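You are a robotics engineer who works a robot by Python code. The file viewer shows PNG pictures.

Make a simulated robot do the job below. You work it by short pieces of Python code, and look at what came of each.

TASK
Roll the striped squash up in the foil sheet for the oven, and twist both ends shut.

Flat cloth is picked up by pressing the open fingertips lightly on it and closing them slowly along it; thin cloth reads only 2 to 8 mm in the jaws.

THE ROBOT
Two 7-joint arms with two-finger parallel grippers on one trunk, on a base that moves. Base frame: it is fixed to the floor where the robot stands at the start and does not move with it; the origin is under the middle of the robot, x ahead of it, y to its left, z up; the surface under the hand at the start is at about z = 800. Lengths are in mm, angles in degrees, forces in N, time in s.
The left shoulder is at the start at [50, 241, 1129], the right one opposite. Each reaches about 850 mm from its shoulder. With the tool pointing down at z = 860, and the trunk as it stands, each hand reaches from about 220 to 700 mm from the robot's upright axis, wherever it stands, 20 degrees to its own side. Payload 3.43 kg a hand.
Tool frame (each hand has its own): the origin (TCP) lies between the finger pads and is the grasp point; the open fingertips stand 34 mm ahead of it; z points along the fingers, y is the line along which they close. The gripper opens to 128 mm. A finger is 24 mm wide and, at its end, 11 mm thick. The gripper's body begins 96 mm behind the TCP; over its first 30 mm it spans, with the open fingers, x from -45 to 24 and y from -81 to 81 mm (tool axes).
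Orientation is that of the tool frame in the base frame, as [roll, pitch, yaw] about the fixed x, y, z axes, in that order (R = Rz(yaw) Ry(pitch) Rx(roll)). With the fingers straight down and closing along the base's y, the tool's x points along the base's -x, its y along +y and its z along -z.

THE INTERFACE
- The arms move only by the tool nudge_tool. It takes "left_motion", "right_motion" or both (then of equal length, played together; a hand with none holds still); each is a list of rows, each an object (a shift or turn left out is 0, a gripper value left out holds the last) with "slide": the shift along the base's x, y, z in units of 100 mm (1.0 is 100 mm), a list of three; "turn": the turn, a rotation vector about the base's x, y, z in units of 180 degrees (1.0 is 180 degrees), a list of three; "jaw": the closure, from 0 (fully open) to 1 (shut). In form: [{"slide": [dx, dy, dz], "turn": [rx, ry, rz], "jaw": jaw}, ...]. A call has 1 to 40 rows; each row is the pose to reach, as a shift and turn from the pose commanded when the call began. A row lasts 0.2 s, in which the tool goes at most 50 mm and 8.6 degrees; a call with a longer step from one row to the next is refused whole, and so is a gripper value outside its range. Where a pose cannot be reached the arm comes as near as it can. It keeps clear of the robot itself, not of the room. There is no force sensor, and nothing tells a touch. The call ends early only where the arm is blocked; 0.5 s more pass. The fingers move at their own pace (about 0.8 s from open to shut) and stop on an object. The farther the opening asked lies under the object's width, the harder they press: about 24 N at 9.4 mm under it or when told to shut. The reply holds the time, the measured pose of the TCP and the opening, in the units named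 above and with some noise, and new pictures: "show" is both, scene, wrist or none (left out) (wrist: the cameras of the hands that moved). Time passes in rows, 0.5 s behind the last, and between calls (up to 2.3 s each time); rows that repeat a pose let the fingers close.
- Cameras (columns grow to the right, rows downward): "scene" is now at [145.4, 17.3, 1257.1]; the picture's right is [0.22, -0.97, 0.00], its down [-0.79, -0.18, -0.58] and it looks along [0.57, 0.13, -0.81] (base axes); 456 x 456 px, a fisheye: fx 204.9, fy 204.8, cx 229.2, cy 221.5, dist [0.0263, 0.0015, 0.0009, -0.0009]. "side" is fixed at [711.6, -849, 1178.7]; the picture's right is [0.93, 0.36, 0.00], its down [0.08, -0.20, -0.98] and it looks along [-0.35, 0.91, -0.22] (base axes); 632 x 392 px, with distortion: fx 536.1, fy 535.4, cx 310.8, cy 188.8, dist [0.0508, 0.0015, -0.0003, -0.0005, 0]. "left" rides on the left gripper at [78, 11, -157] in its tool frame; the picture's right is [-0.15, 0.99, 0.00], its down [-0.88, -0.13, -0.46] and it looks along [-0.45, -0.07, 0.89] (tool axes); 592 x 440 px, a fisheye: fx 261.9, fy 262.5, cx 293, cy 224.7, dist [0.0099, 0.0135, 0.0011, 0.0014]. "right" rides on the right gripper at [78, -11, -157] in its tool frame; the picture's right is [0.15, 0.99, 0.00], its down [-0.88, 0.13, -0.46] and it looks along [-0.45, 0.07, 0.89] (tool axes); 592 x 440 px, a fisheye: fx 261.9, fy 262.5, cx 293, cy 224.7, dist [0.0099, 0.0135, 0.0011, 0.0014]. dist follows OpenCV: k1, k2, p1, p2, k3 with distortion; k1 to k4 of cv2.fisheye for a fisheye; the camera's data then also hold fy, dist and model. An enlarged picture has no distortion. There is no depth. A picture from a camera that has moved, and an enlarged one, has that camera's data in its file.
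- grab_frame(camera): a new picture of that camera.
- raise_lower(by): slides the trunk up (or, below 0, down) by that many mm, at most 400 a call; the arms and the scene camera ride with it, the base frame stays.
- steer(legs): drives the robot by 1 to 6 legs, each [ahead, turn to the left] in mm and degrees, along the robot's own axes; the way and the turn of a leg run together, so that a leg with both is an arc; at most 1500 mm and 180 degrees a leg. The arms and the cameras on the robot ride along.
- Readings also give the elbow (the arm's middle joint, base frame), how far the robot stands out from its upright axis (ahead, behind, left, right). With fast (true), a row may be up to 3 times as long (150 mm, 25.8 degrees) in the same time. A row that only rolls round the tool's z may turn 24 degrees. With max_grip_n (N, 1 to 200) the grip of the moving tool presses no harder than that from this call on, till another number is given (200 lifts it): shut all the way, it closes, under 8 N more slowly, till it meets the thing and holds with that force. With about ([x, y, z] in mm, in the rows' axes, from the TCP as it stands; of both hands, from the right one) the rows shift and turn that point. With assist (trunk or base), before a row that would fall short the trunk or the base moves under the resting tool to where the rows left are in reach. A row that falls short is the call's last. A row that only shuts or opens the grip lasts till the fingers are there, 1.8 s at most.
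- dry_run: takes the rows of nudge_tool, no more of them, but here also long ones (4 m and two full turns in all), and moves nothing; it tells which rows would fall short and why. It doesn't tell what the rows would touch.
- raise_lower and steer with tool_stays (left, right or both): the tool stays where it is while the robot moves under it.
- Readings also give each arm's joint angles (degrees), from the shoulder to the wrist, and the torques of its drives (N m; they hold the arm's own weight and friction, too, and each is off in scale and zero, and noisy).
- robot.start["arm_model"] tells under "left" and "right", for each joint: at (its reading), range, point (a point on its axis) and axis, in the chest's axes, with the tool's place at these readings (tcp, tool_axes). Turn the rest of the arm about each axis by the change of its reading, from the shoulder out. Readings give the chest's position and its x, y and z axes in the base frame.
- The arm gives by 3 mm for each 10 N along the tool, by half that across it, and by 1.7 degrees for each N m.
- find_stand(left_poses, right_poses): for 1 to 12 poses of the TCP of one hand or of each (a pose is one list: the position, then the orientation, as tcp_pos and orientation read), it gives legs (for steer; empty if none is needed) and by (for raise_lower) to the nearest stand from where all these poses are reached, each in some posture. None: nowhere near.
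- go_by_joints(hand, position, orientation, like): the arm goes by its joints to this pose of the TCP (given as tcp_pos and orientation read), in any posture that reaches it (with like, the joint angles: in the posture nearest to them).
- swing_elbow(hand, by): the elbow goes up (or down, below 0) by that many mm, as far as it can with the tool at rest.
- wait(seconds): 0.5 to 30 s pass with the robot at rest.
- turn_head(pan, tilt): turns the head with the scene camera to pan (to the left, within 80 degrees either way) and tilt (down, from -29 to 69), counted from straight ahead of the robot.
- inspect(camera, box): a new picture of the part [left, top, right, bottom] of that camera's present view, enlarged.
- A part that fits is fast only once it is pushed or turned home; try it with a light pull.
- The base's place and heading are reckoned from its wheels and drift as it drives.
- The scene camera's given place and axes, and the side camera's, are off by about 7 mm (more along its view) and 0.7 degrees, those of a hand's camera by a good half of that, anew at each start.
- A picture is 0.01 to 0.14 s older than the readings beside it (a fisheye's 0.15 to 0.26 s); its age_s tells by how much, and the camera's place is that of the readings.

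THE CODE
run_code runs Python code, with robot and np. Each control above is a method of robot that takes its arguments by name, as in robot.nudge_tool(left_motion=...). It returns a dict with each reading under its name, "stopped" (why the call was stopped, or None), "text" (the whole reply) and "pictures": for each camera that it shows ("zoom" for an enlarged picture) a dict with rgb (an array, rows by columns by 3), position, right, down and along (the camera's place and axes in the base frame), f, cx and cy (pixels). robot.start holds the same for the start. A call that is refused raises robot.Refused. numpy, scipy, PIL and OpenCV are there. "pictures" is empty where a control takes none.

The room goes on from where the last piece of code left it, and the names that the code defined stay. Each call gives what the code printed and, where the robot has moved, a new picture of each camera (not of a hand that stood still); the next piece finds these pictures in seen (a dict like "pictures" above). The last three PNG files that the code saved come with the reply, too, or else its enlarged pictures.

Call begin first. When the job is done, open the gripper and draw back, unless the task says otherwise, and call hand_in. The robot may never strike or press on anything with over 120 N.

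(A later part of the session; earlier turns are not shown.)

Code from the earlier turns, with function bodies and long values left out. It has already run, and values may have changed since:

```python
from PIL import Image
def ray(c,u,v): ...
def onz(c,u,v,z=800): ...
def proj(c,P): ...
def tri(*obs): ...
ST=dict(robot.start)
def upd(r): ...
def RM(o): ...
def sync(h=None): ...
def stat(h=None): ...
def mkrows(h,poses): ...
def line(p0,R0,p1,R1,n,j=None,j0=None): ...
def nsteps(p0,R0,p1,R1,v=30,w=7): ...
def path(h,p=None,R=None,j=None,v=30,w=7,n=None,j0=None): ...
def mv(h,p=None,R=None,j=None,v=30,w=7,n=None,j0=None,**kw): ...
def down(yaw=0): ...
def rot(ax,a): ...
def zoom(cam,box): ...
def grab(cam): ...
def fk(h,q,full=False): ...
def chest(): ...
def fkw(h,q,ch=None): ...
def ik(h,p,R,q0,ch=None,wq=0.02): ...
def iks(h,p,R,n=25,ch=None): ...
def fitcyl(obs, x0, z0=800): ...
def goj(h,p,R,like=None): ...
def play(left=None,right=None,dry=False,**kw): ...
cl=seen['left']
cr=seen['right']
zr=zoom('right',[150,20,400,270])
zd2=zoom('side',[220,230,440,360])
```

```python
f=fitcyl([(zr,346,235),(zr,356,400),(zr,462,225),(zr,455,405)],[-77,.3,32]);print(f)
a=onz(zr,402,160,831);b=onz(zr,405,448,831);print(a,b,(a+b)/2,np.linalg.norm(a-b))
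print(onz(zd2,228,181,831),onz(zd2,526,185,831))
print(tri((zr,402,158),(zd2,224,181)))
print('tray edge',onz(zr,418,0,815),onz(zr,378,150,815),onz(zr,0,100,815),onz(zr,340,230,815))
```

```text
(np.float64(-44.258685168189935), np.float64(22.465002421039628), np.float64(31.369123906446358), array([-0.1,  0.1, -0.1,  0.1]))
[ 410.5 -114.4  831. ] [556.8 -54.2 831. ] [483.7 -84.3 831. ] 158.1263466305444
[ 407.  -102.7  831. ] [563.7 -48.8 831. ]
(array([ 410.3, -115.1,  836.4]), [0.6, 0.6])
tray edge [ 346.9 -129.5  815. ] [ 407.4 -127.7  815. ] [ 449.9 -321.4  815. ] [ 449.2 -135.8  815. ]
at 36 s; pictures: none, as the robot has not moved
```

```python
def J(w): return float(np.clip(1-w/128,0,1))
def mosaic(ims,name,cols=3,size=None):
    ims=[np.array(Image.fromarray(i).resize(size)) if size else i for i in ims]
    h=max(i.shape[0] for i in ims);w=max(i.shape[1] for i in ims);rows=(len(ims)+cols-1)//cols
    M=np.zeros((h*rows,w*cols,3),np.uint8)
    for k,i in enumerate(ims): M[(k//cols)*h:(k//cols)*h+i.shape[0],(k%cols)*w:(k%cols)*w+i.shape[1]]=i
    Image.fromarray(M).save(name)
mv('right',[486,-82,930],down(22.5),j=J(90),v=20)
mv('right',[486,-82,842],v=15)
ims=[grab('right')['rgb']]
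for w in (76,70,66,62,58):
    mv('right',j=J(w),n=3)
    ims.append(grab('right')['rgb'])
mosaic([i[40:300,150:450] for i in ims],'a.png')
```

```text
right [483.9 -82.2 930. ] [ 179.9    0.1 -157.6] w 89.5 q [ 104   42 -102  103  -80   86 -142] tq [13.14, -1.91, 6.57, -1.27, 0.05, 0.09, -0.1]
right [485.7 -84.1 841.5] [ 179.9   -0.1 -157.6] w 89.5 q [  96   41 -107  102  -88   76 -142] tq [13.63, -0.34, 5.95, 0.19, -0.1, -0.03, -0.11]
right [486.2 -82.6 842.1] [ 179.9   -0.1 -157.6] w 75.6 q [  96   42 -107  103  -88   76 -142] tq [13.58, -0.81, 6.11, -0.09, -0.06, 0.01, -0.07]
right [486.1 -82.2 842.2] [ 179.9   -0.1 -157.6] w 70.1 q [  96   42 -107  103  -88   76 -142] tq [13.8, -0.47, 5.62, -0.47, -0.31, 0.33, -0.08]
right [485.9 -83.5 841.7] [ 179.8    0.  -157.6] w 68.2 q [  96   42 -107  103  -88   76 -142] tq [13.61, 0.05, 5.38, -0.72, -0.21, 0.51, -0.1]
right [485.8 -83.7 841.7] [ 179.8    0.2 -157.7] w 67.8 q [  96   42 -107  103  -88   76 -142] tq [13.5, 0.43, 5.22, -0.15, -0.17, 0.91, -0.07]
right [485.9 -83.8 841.7] [ 179.7    0.1 -157.7] w 67.8 q [  96   42 -107  103  -88   76 -142] tq [13.71, 0.3, 5.48, -0.17, -0.48, 0.61, -0.14]
at 44 s; pictures: scene, right, side, a.png
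```

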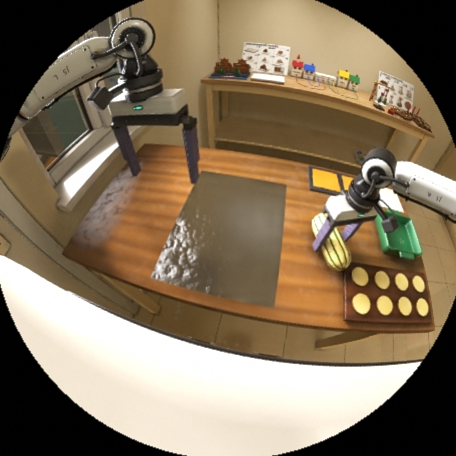

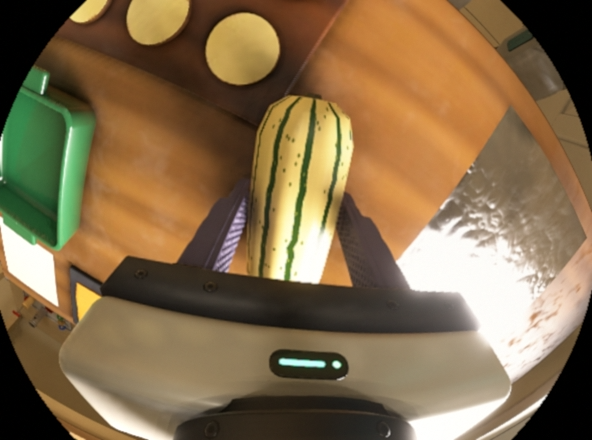

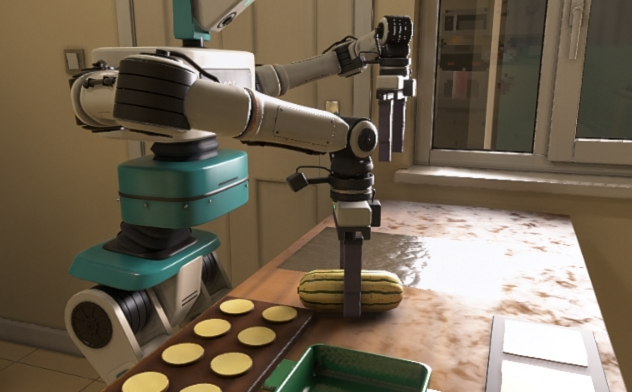

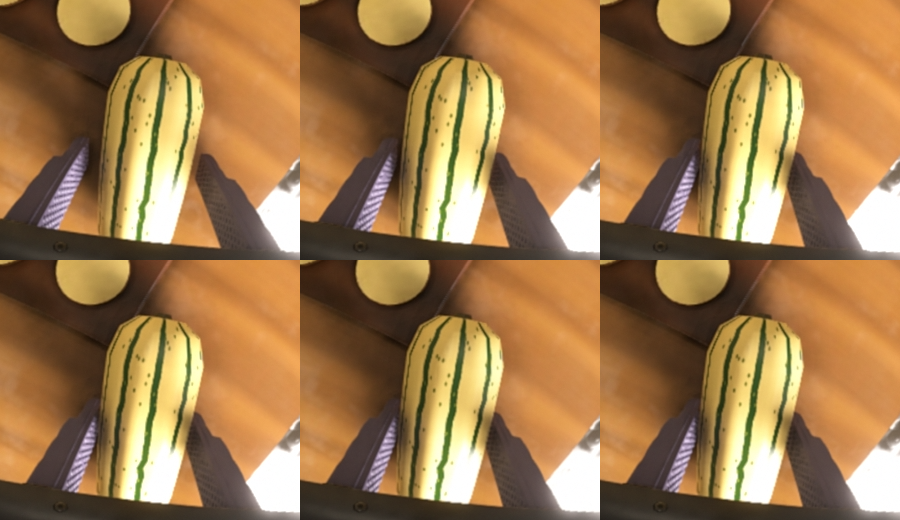

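```python
mv('right',[488,-79,860],n=5)
a=grab('side')['rgb']
mv('right',[490,-75,900],n=5)
zd2=zoom('side',[240,200,460,330])
```

```text
right [488.7 -79.9 860.4] [ 179.8    0.1 -157.7] w 67.8 q [  97   41 -105  102  -87   78 -142] tq [15.74, -1.18, 7.49, -0.26, -0.05, 0.01, -0.1]
right [490.8 -75.7 899.4] [ 179.8    0.1 -157.6] w 67.8 q [ 102   41 -104  102  -82   82 -142] tq [15.92, -0.64, 7.6, -0.36, -0.05, 0.01, -0.06]
at 46 s; pictures: scene, right, side, 046_zoom.png
```

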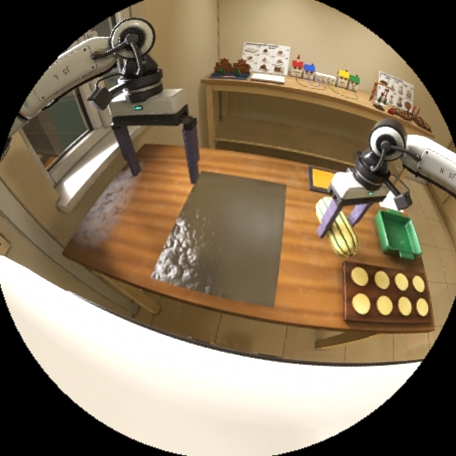

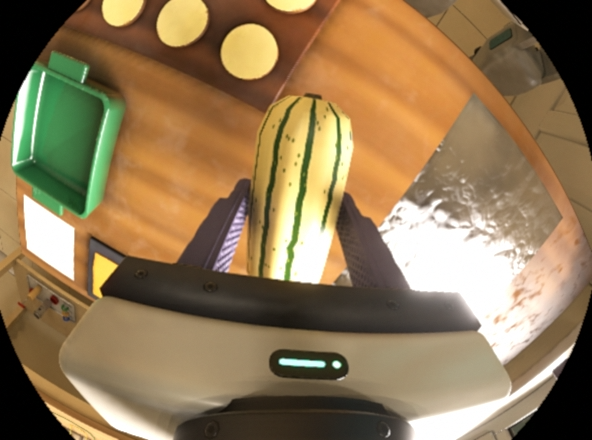

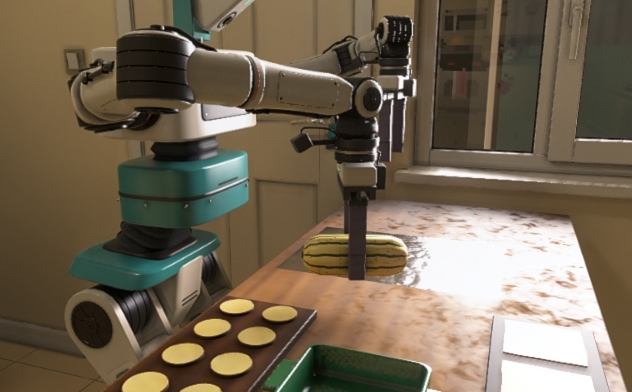

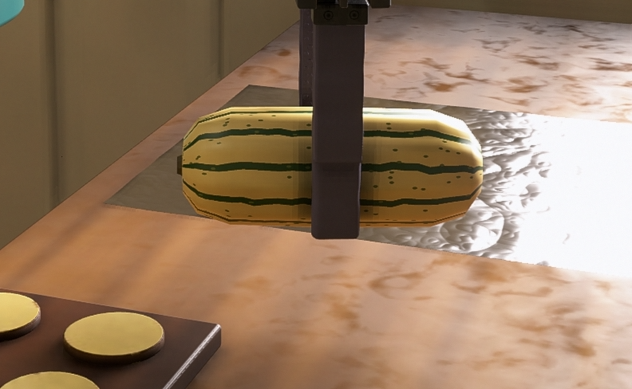

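```python
mv('left',[500,380,1000],down(0))
mv('right',[499,150,890],down(0),v=20,w=4)
mv('right',[499,150,850],v=10)
mv('right',[499,150,843],n=3)
zd2=zoom('side',[250,190,470,320])
```

```text
left [501.1 381.4 999.7] [-179.9    0.  -179.8] w 128.0 q [ 107   51  -94   95  -79   98 -136] tq [13.34, -0.55, 5.46, 0.22, -0.05, -0.12, 0.08]
right [498.7 148.  889.8] [ 179.9    0.1 -179.8] w 67.8 q [  98    2 -101   75  -80   82 -108] tq [16.47, 0.34, 7.25, -1.11, -0.08, -0.11, -0.06]
right [499.9 149.1 850. ] [ 179.8    0.  -179.7] w 67.8 q [  94    2 -103   74  -82   78 -108] tq [17.45, 0.51, 6.64, -0.74, -0.08, 0.03, -0.1]
right [498.7 148.4 843.4] [ 179.8    0.  -179.7] w 67.8 q [  94    2 -104   74  -83   78 -108] tq [17.13, 0.6, 7.09, -0.31, -0.1, -0.07, -0.04]
at 53 s; pictures: scene, right, left, side, 052_zoom.png
```

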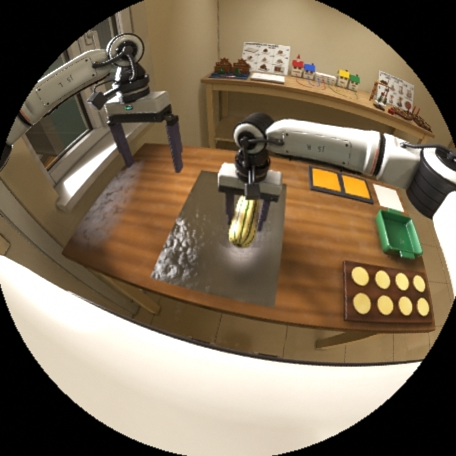

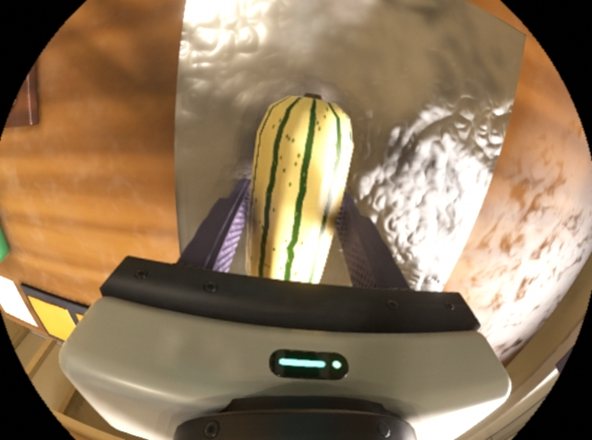

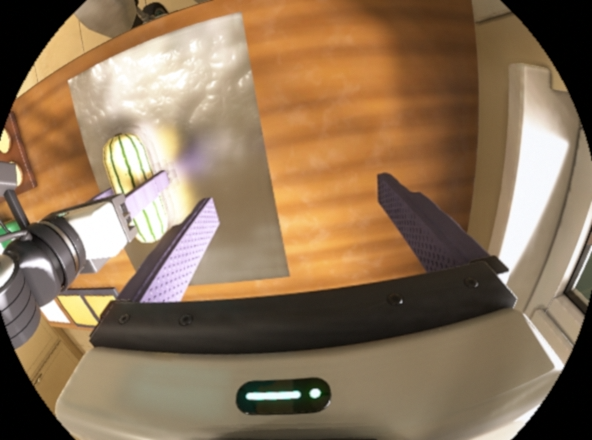

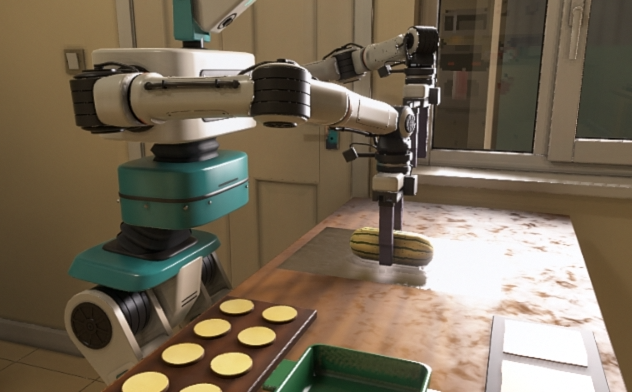

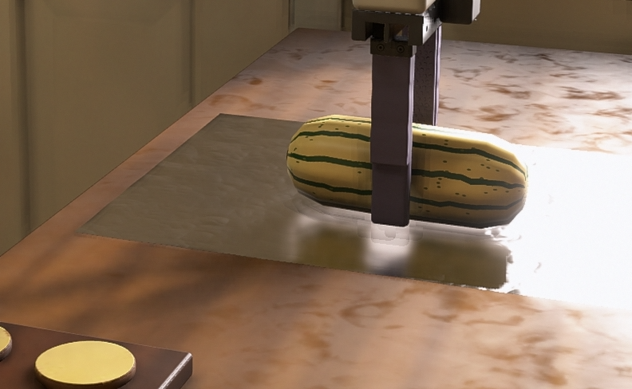

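```python
for z in (841,839.5,838):
    mv('right',[499,150,z],n=2)
zd2=zoom('side',[330,210,450,285])
```

```text
right [499.7 148.5 842.7] [ 179.8    0.2 -179.8] w 67.8 q [  93    2 -104   75  -83   77 -108] tq [15.98, 0.44, 5.91, -0.48, -0.15, -0.07, -0.05]
right [498.3 149.9 841.8] [ 179.6    0.3 -179.9] w 67.8 q [  93    2 -104   75  -83   77 -108] tq [14.13, 0.58, 5.3, -0.48, -0.13, -0.07, -0.16]
right [498.1 149.7 841.8] [ 179.6    0.3 -179.9] w 67.8 q [  93    2 -104   75  -83   77 -108] tq [13.37, 1.1, 4.1, -0.74, -0.45, 0.12, -0.14]
at 55 s; pictures: scene, side, 057_zoom.png
```

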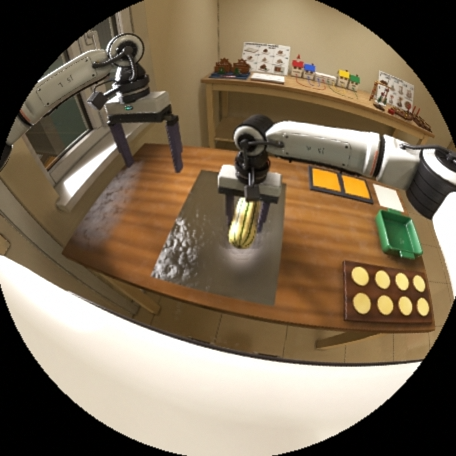

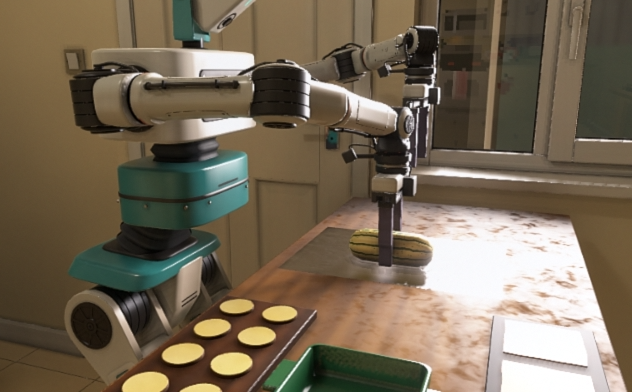

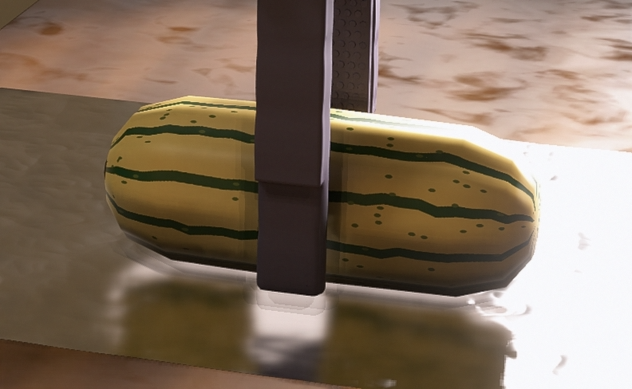

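```python
mv('right',[499,150,841],n=2)
mv('right',j=J(74),j0=J(58),n=4)
mv('right',j=J(90),n=3)
mv('right',[499,150,930],v=20)
mv('right',[499,60,980],v=25)
robot.wait(seconds=1)
zr=zoom('right',[200,0,520,300])
```

```text
right [498.3 149.2 842.9] [ 179.7    0.1 -179.8] w 67.8 q [  95    1 -105   75  -81   77 -108] tq [16.4, 0.12, 5.72, -0.63, 0.0, 0.01, -0.07]
right [498.6 149.1 842.9] [ 179.7    0.1 -179.8] w 73.7 q [  95    1 -105   75  -81   77 -108] tq [15.93, -0.17, 5.78, -0.71, -0.05, 0.05, -0.1]
right [498.6 149.2 843. ] [ 179.7    0.1 -179.8] w 89.9 q [  95    1 -105   75  -81   77 -108] tq [15.21, 0.13, 5.62, -0.58, -0.08, 0.02, -0.1]
right [498.  149.9 930.8] [ 179.7    0.1 -179.8] w 89.9 q [ 103    2  -99   74  -75   85 -109] tq [15.1, 0.44, 5.59, -1.33, -0.08, 0.01, -0.08]
right [497.4  57.8 980.1] [ 179.6    0.  -179.8] w 89.9 q [ 109   18  -98   86  -72   89 -112] tq [14.87, -0.21, 5.82, -1.62, -0.08, 0.15, -0.02]
at 63 s; pictures: scene, right, side, 065_zoom.png
```

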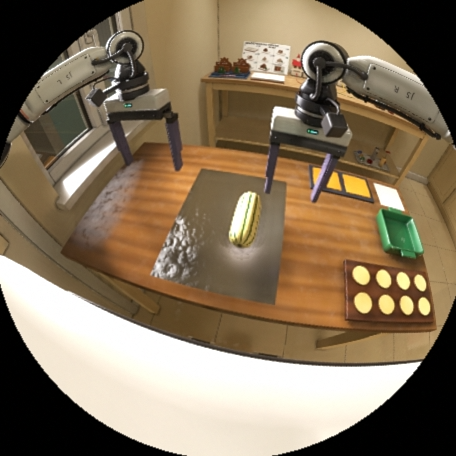

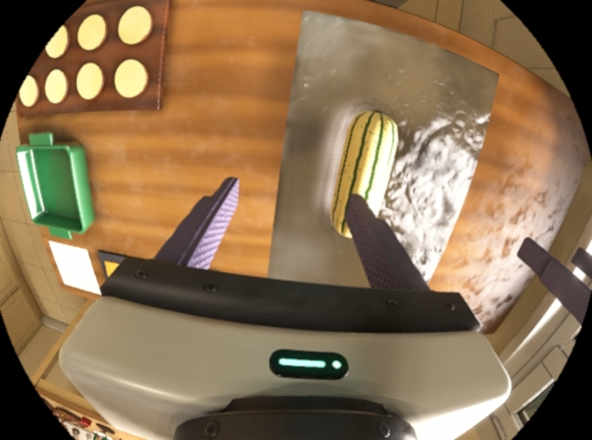

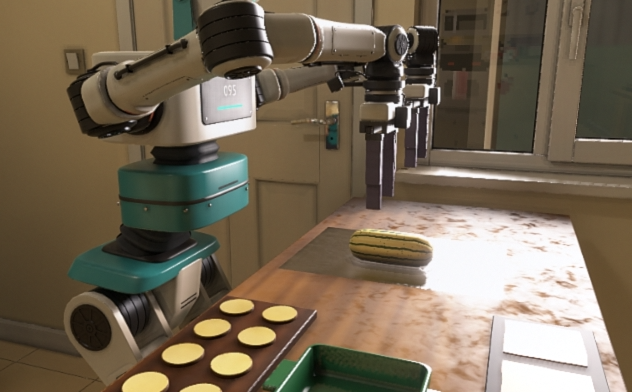

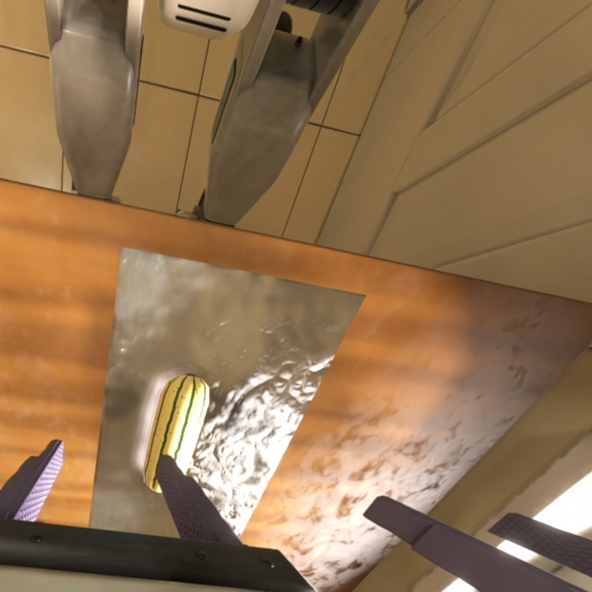

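```python
mv('left',[499,400,870],down(0),j=J(44),v=20,max_grip_n=30)
mv('left',[499,400,842],v=10)
for z in (839,837,835.5,834,832.5):
    mv('left',[499,400,z],n=2)
    if ST['left_tcp_pos'][2]-z>2.2: break
zl=zoom('left',[170,60,400,290])
```

```text
left [502.3 399.7 869.4] [ 180.    -0.2 -179.8] w 44.1 q [  96   55 -100   98  -88   84 -138] tq [12.99, 0.5, 5.71, 0.93, -0.11, -0.15, 0.05]
left [500.7 399.3 842.4] [ 180.    -0.1 -179.8] w 44.1 q [  92   55 -101   98  -90   81 -137] tq [12.69, 0.97, 5.63, 1.23, -0.08, -0.13, 0.08]
left [500.1 399.9 838.9] [ 180.    -0.1 -179.7] w 44.1 q [  92   54 -101   98  -90   80 -137] tq [12.51, 0.0, 5.48, 0.78, -0.08, -0.17, 0.03]
left [500.9 401.2 836.7] [ 180.    -0.1 -179.7] w 44.1 q [  92   54 -101   98  -90   80 -137] tq [12.38, 0.12, 5.53, 0.69, -0.07, -0.2, 0.0]
left [499.  400.1 835.2] [ 180.    -0.1 -179.8] w 44.1 q [  92   54 -102   98  -90   80 -137] tq [12.45, 0.15, 5.42, 0.83, -0.11, -0.19, 0.04]
left [499.8 400.9 833.6] [ 180.    -0.1 -179.8] w 44.1 q [  92   54 -102   98  -90   80 -137] tq [12.54, 0.06, 5.48, 0.8, -0.1, -0.18, 0.05]
left [499.8 400.8 833.2] [-180.    0. -180.] w 44.1 q [  92   54 -102   98  -90   80 -137] tq [10.38, 0.49, 4.54, 0.97, -0.13, -0.52, 0.04]
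at 69 s; pictures: scene, left, side, 074_zoom.png
```

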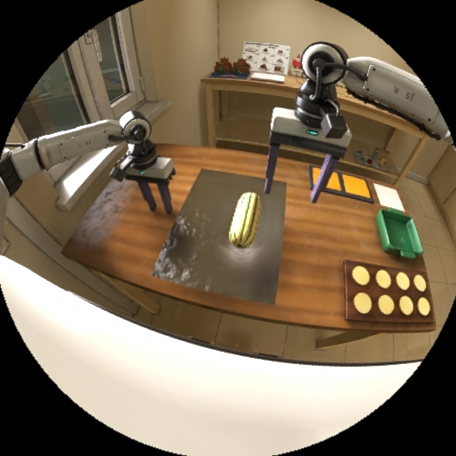

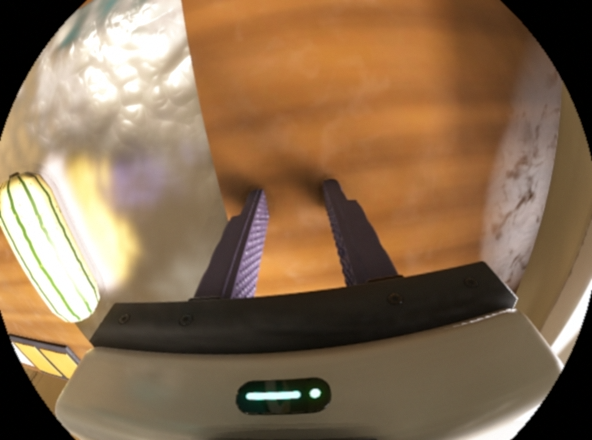

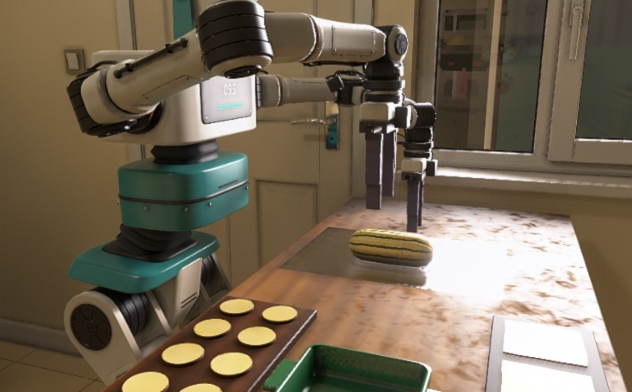

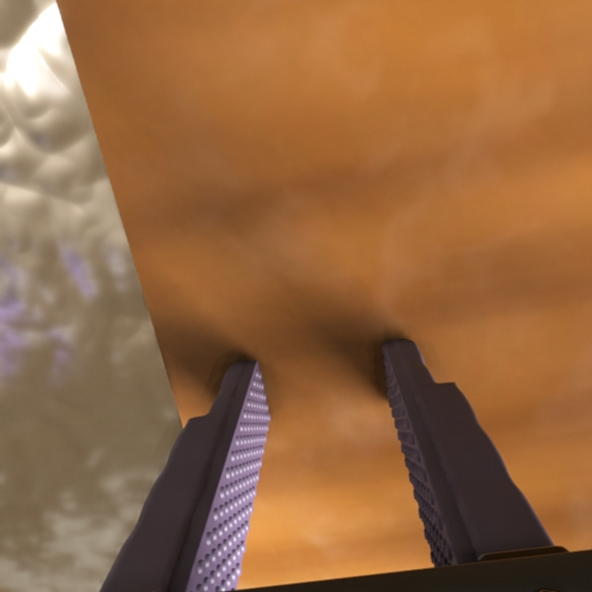

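```python
print(onz(zl,257,360),onz(zl,385,341),onz(zl,170,385),onz(zl,58,0),onz(zl,182,425))
off=np.array(ST['left_tcp_pos'])[:2]-(onz(zl,257,360)+onz(zl,385,341))[:2]/2;print(off)
ye=onz(zl,170,385)[1]+off[1];print(ye)
mv('left',[499,400,845],n=2)
W0=34
yc=ye+4-W0/2
mv('left',[499,yc,845],j=J(W0),v=15)
mv('left',[499,yc,836],n=3)
zl=zoom('left',[220,110,370,260])
```

```text
[484.6 378.7 800. ] [484.2 425.8 800. ] [489.6 344.5 800. ] [373.2 344.4 800. ] [506.5 344.6 800. ]
[15.4 -1.4]
343.02974276813717
left [501.7 401.  845.7] [-180.    0. -180.] w 44.1 q [  93   55 -101   98  -90   81 -137] tq [12.53, -0.09, 5.42, 0.69, 0.02, -0.03, 0.03]
left [502.  329.4 846.8] [-180.    -0.1 -180. ] w 34.3 q [  93   46 -102   99  -89   81 -127] tq [13.16, 0.83, 5.79, 0.81, -0.04, -0.19, 0.0]
left [499.8 328.5 835.9] [-180.    0. -180.] w 34.3 q [  92   46 -102   99  -90   80 -127] tq [13.07, 0.48, 5.45, 0.66, -0.12, -0.2, 0.03]
at 72 s; pictures: scene, left, side, 079_zoom.png
```

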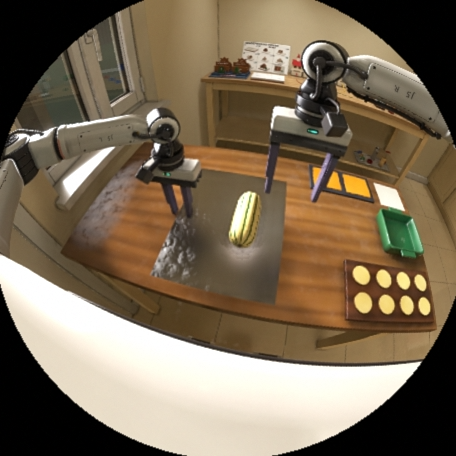

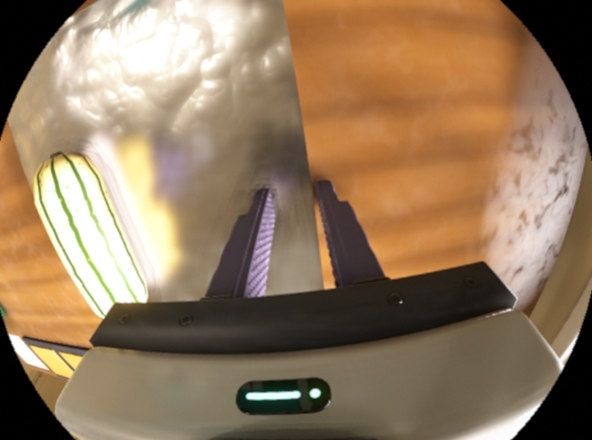

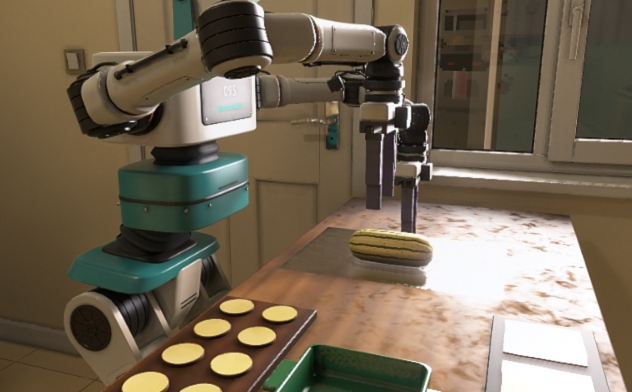

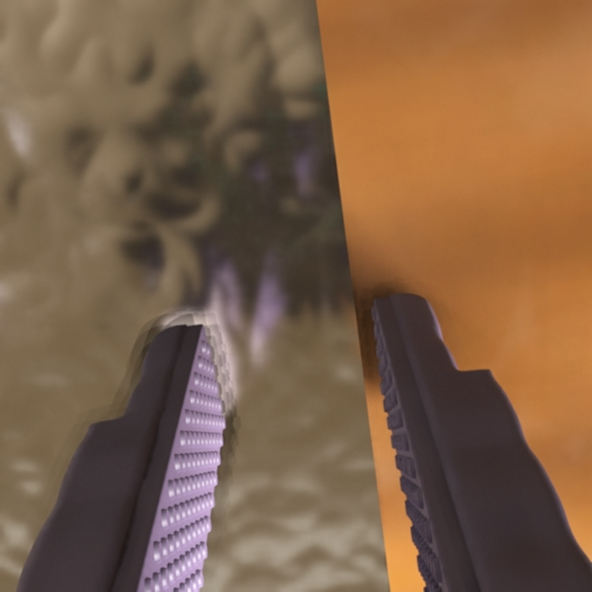

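```python
mv('left',[499,yc,834.2],n=2)
mv('left',[499,yc,832.8],n=2)
yin=yc-W0/2
ims=[]
w0=W0
for w in (26,18):
    mv('left',[499,yin+w/2,832.8],j=J(w),j0=J(w0),n=5);w0=w
    ims.append(zoom('left',[220,110,370,260])['rgb'])
mosaic(ims,'a.png',2)
```

```text
left [500.3 330.  835.3] [-180.    0. -180.] w 34.3 q [  92   46 -102   99  -90   80 -127] tq [13.18, 0.19, 5.4, 0.84, -0.06, -0.16, 0.05]
left [500.2 329.2 835.3] [-179.9    0.  -180. ] w 34.1 q [  92   46 -102   99  -90   80 -128] tq [12.53, 0.88, 4.94, 1.17, -0.16, -0.2, 0.1]
left [500.3 326.1 833.9] [-179.9    0.1 -179.9] w 25.9 q [  92   45 -102   99  -90   80 -127] tq [11.22, -0.31, 4.29, 0.96, 0.09, -0.28, 0.02]
left [500.  323.4 834.3] [-179.8    0.1 -180. ] w 17.8 q [  92   45 -102   99  -90   80 -126] tq [11.48, -0.25, 4.38, 0.9, -0.01, -0.29, 0.09]
at 78 s; pictures: scene, left, side, a.png
```

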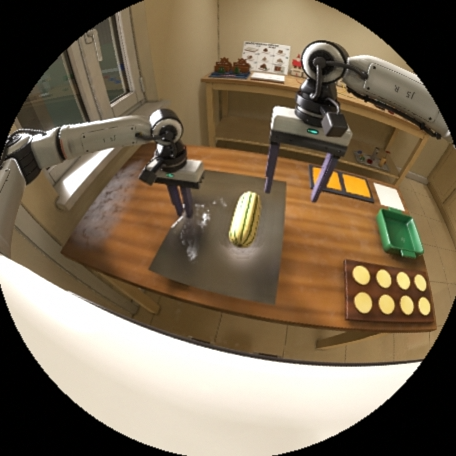

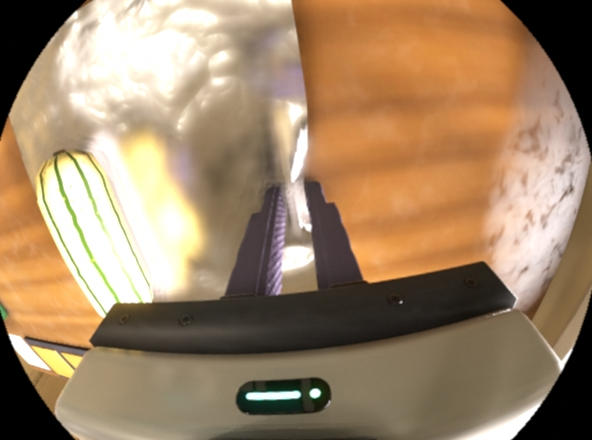

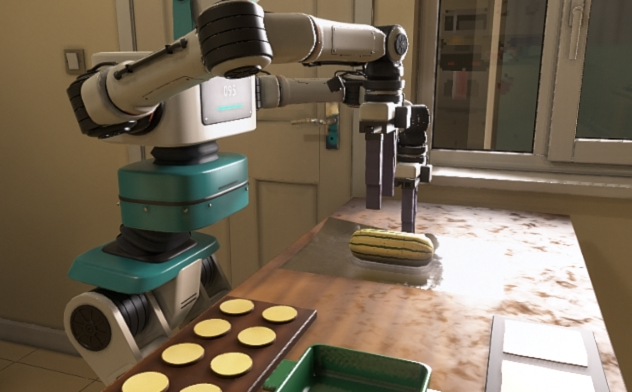

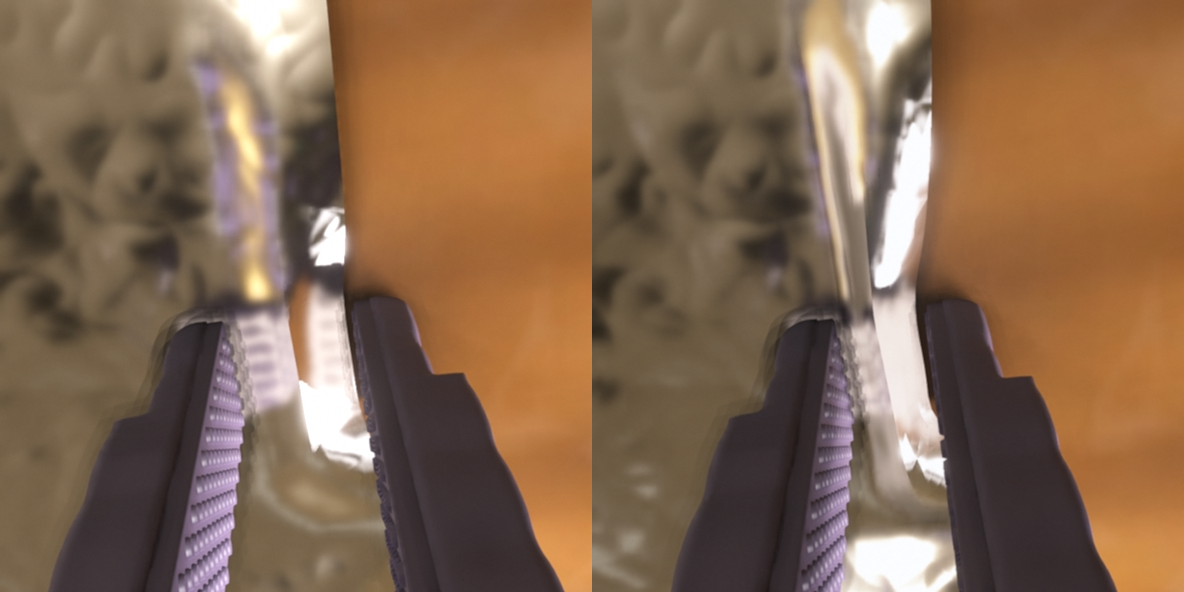

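```python
ims=[]
mv('left',[499,yin+5,832.8],j=J(10),j0=J(18),n=5)
ims.append(zoom('left',[220,110,370,260])['rgb'])
mv('left',[499,yin+1,833],j=1,j0=J(10),n=6)
mv('left',j=1,n=2)
ims.append(zoom('left',[220,110,370,260])['rgb'])
mv('left',[499,yin-2,860],n=6)
ims.append(zoom('left',[220,110,370,260])['rgb'])
ims.append(zoom('side',[260,190,500,320])['rgb'])
mosaic(ims,'a.png',2)
```

```text
left [501.1 318.4 834.7] [-179.7    0.1  179.9] w 9.5 q [  92   44 -102   99  -90   80 -126] tq [12.3, 0.41, 4.77, 0.95, -0.07, -0.12, 0.03]
left [499.7 314.5 835.1] [-180.     0.1 -179.9] w 1.4 q [  92   43 -101   98  -90   80 -126] tq [11.72, -0.35, 4.27, 0.88, 0.0, -0.33, 0.08]
left [499.7 314.5 835.1] [-180.     0.1 -179.9] w 1.4 q [  92   43 -101   98  -90   80 -126] tq [11.62, -0.03, 4.24, 1.13, 0.05, -0.4, 0.05]
left [501.3 311.3 860.5] [-180.     0.1  180. ] w 1.4 q [  94   43 -100   99  -88   83 -125] tq [13.22, 0.86, 5.55, 0.76, -0.09, -0.22, 0.0]
at 89 s; pictures: scene, left, side, a.png
```

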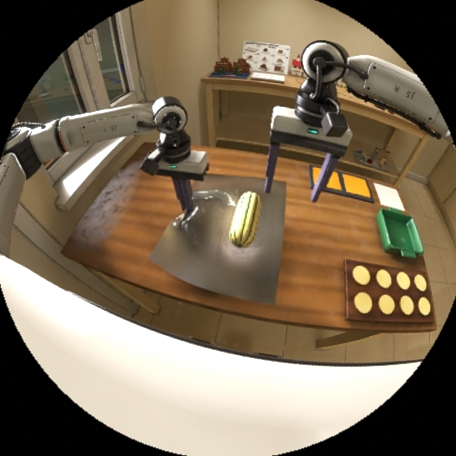

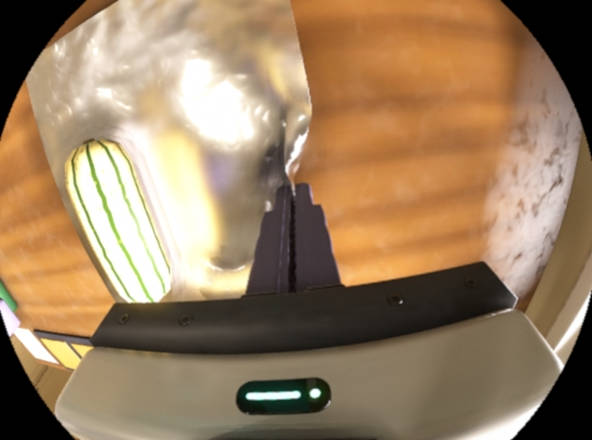

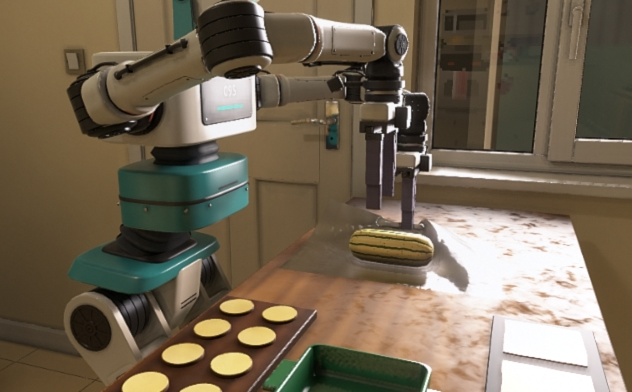

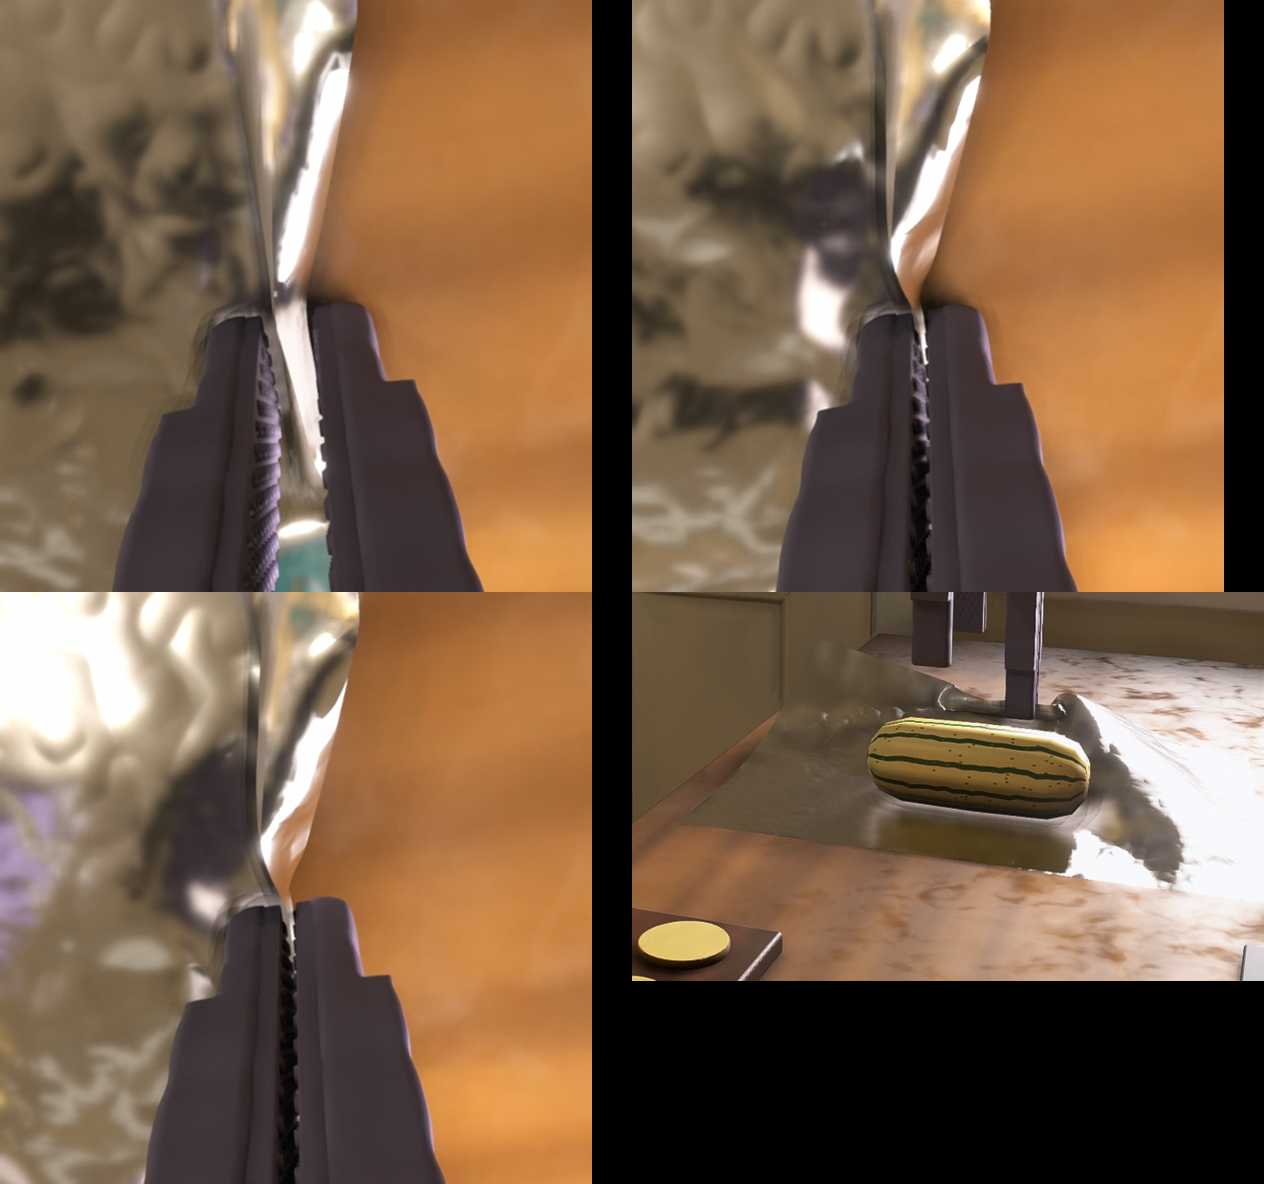

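```python
mv('right',[499,-110,980],v=25)
def invol(phi,L=162,C=(150,834.5),R=35):
    a=np.radians(phi);T=np.array(C)+R*np.array([np.sin(a),-np.cos(a)]);return T+(L-R*a)*np.array([np.cos(a),np.sin(a)])
def tip_pose(x,yz,tilt):
    # tilt>0: hand leans toward -y
    R=rot('x',tilt)*down(0);z=R.apply([0,0,1]);return np.array([x,yz[0],yz[1]])-34*z,R
print(tip_pose(499,invol(10),0)[0],tip_pose(499,invol(180),45)[0])
P=[(*tip_pose(499,invol(a),0),None) for a in np.arange(14,91,4)]
play(left=P);stat('left')
z=zoom('side',[260,120,500,320])
```

```text
right [ 497.3 -111.4  978.1] [ 179.7    0.  -179.8] w 89.9 q [ 110   45  -99   98  -76   92 -127] tq [13.9, -2.19, 5.49, -1.37, -0.1, 0.12, -0.03]
[499.  309.6 861.1] [499.   73.9 893.5]
left [500.7 184.2 975.8] [-180.     0.1  180. ] w 1.4 q [ 104   24  -93   90  -77   93 -114] tq [14.41, 0.95, 5.73, -0.04, -0.03, -0.22, 0.05]
at 96 s; pictures: scene, right, left, side, 099_zoom.png
```

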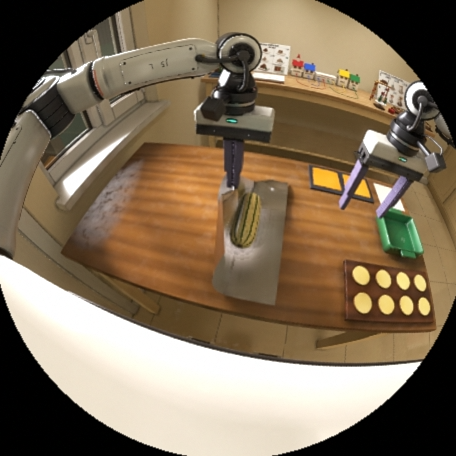

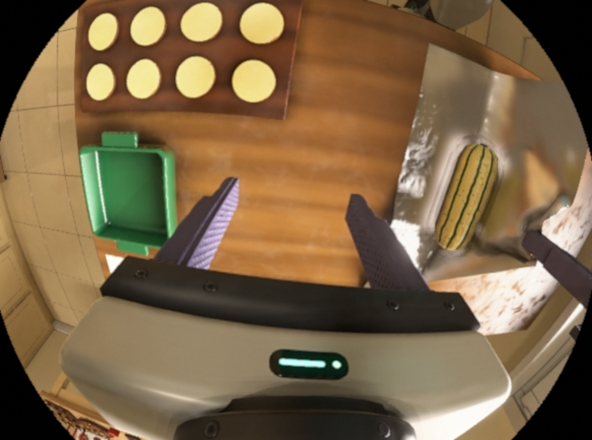

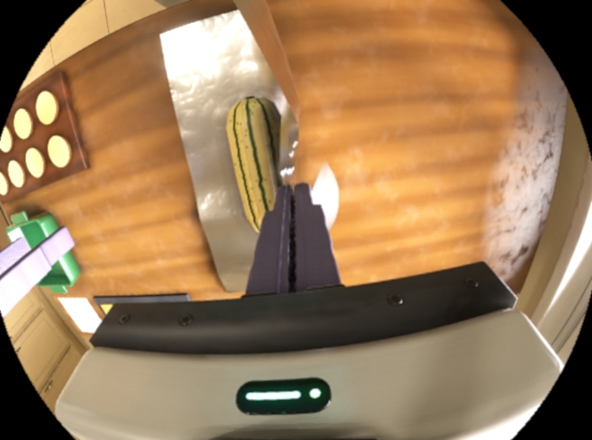

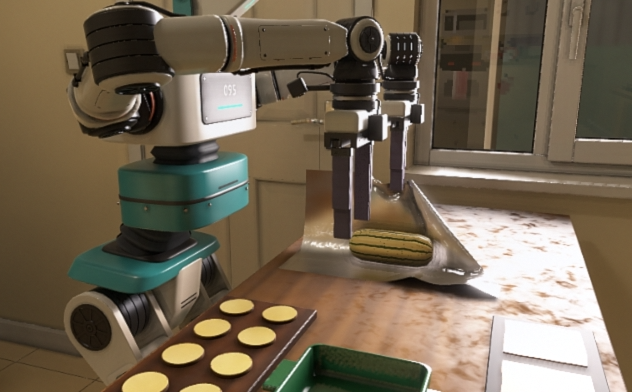

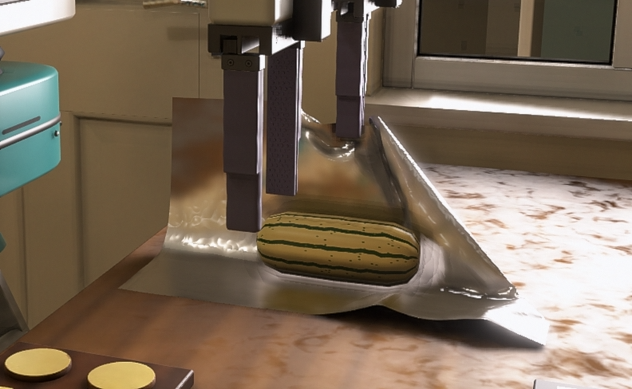

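```python
za=zoom('scene',[190,160,320,310])
zb=zoom('left',[220,110,400,290])
zc=zoom('right',[380,120,592,340])
```

```text
at 96 s; pictures: 101_zoom.png, 102_zoom.png, 103_zoom.png
```

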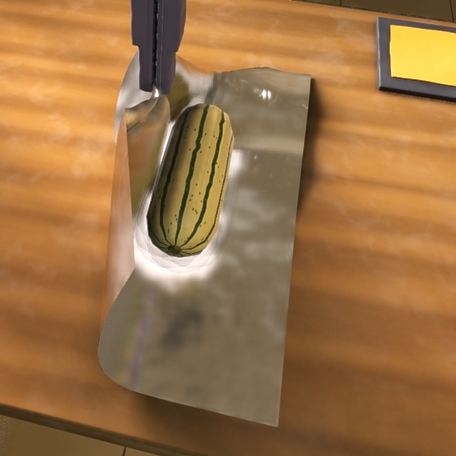

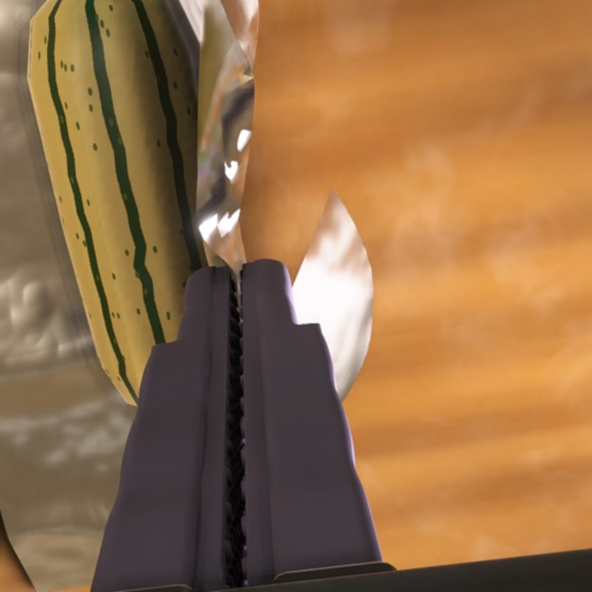

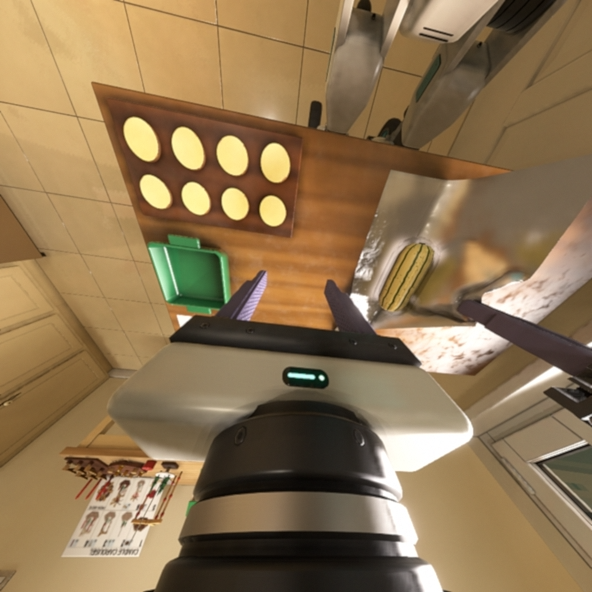

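```python
print(onz(zb,333,190,805),onz(zb,333,190,840))
P=[(*tip_pose(499,invol(a),(a-90)*0.5),None) for a in np.arange(94,123,4)]
play(left=P);stat('left')
z1=zoom('side',[260,120,500,320])
mv('left',j=J(30),j0=1,n=6)
robot.wait(seconds=1)
z2=zoom('side',[260,120,500,320])
z3=zoom('left',[200,90,400,290])
```

```text
[505.1 226.2 805. ] [496.4 223.  840. ]
left [500.6 124.6 960. ] [ 164.     0.2 -179.8] w 1.4 q [ 105    2  -98   73  -79  102 -111] tq [15.07, 2.31, 5.04, -0.32, -0.14, 0.07, 0.08]
left [499.9 124.2 959.9] [ 164.     0.2 -179.8] w 30.1 q [ 105    2  -98   73  -79  102 -111] tq [15.06, 2.43, 4.73, -0.4, -0.18, 0.15, 0.05]
at 101 s; pictures: scene, left, side, 105_zoom.png, 108_zoom.png, 109_zoom.png
```

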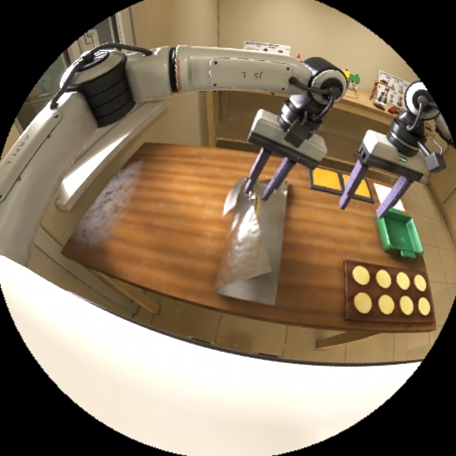

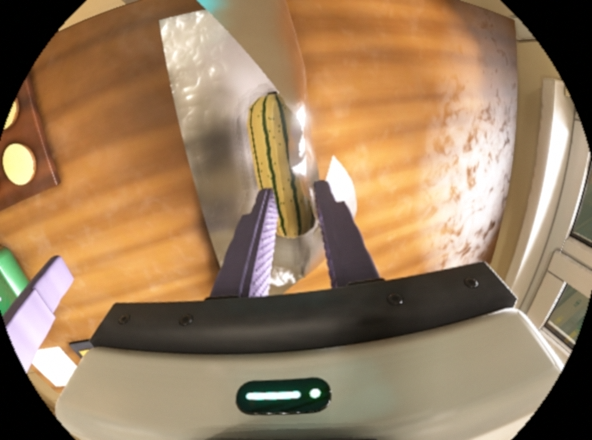

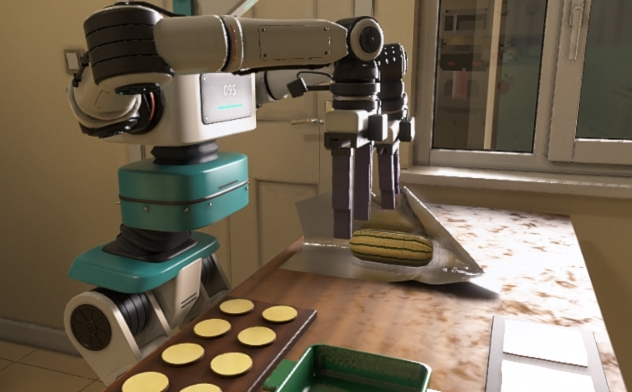

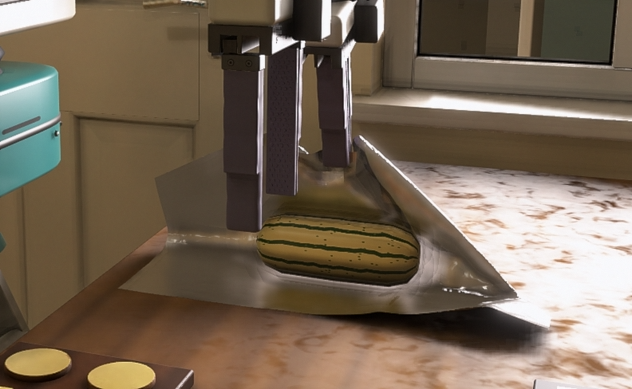

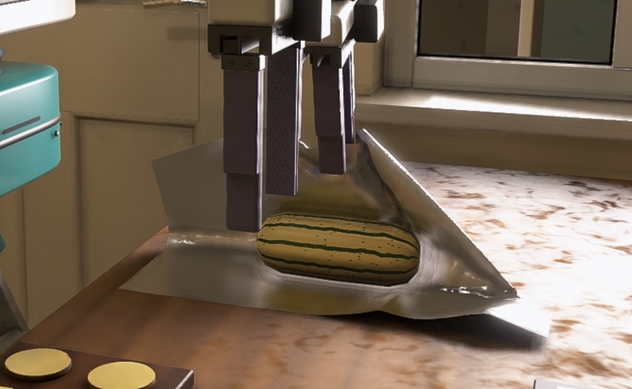

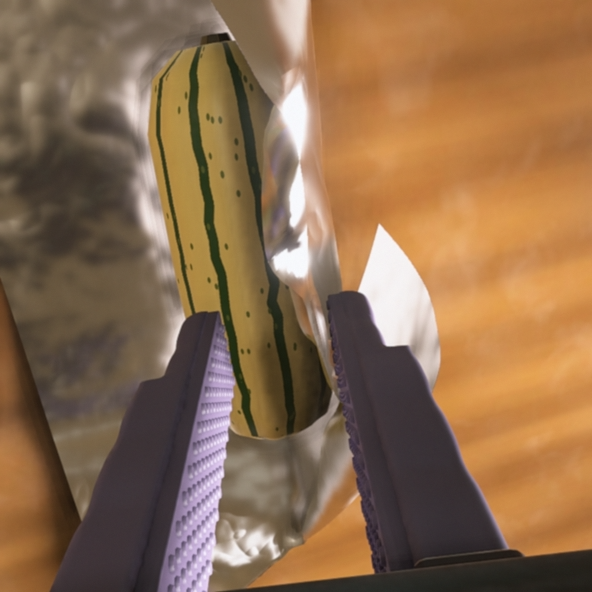

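```python
mv('left',j=J(70),j0=J(30),n=5)
mv('left',[499,140,1020],down(0),v=12)
mv('left',[610,250,1020],down(0),v=25,j=0)
z1=zoom('side',[260,120,500,320])
z3=zoom('left',[130,20,390,280])
z4=zoom('scene',[170,160,320,320])
```

```text
left [500.  124.2 960. ] [ 164.     0.2 -179.8] w 70.2 q [ 105    2  -98   73  -79  102 -111] tq [15.17, 1.94, 4.73, -0.68, -0.17, 0.17, 0.04]
left [ 500.7  139.  1020.7] [-180.     0.4 -179.8] w 70.2 q [ 108   15  -90   82  -74   97 -113] tq [15.39, 1.29, 5.51, -0.38, 0.04, -0.04, 0.08]
left [ 612.7  250.5 1020.4] [-179.8   -0.3  179.9] w 128.1 q [ 105   17  -92   54  -79  100 -142] tq [17.63, 1.34, 3.9, 0.24, -0.13, -0.2, 0.08]
at 106 s; pictures: scene, left, side, 114_zoom.png, 115_zoom.png, 116_zoom.png
```

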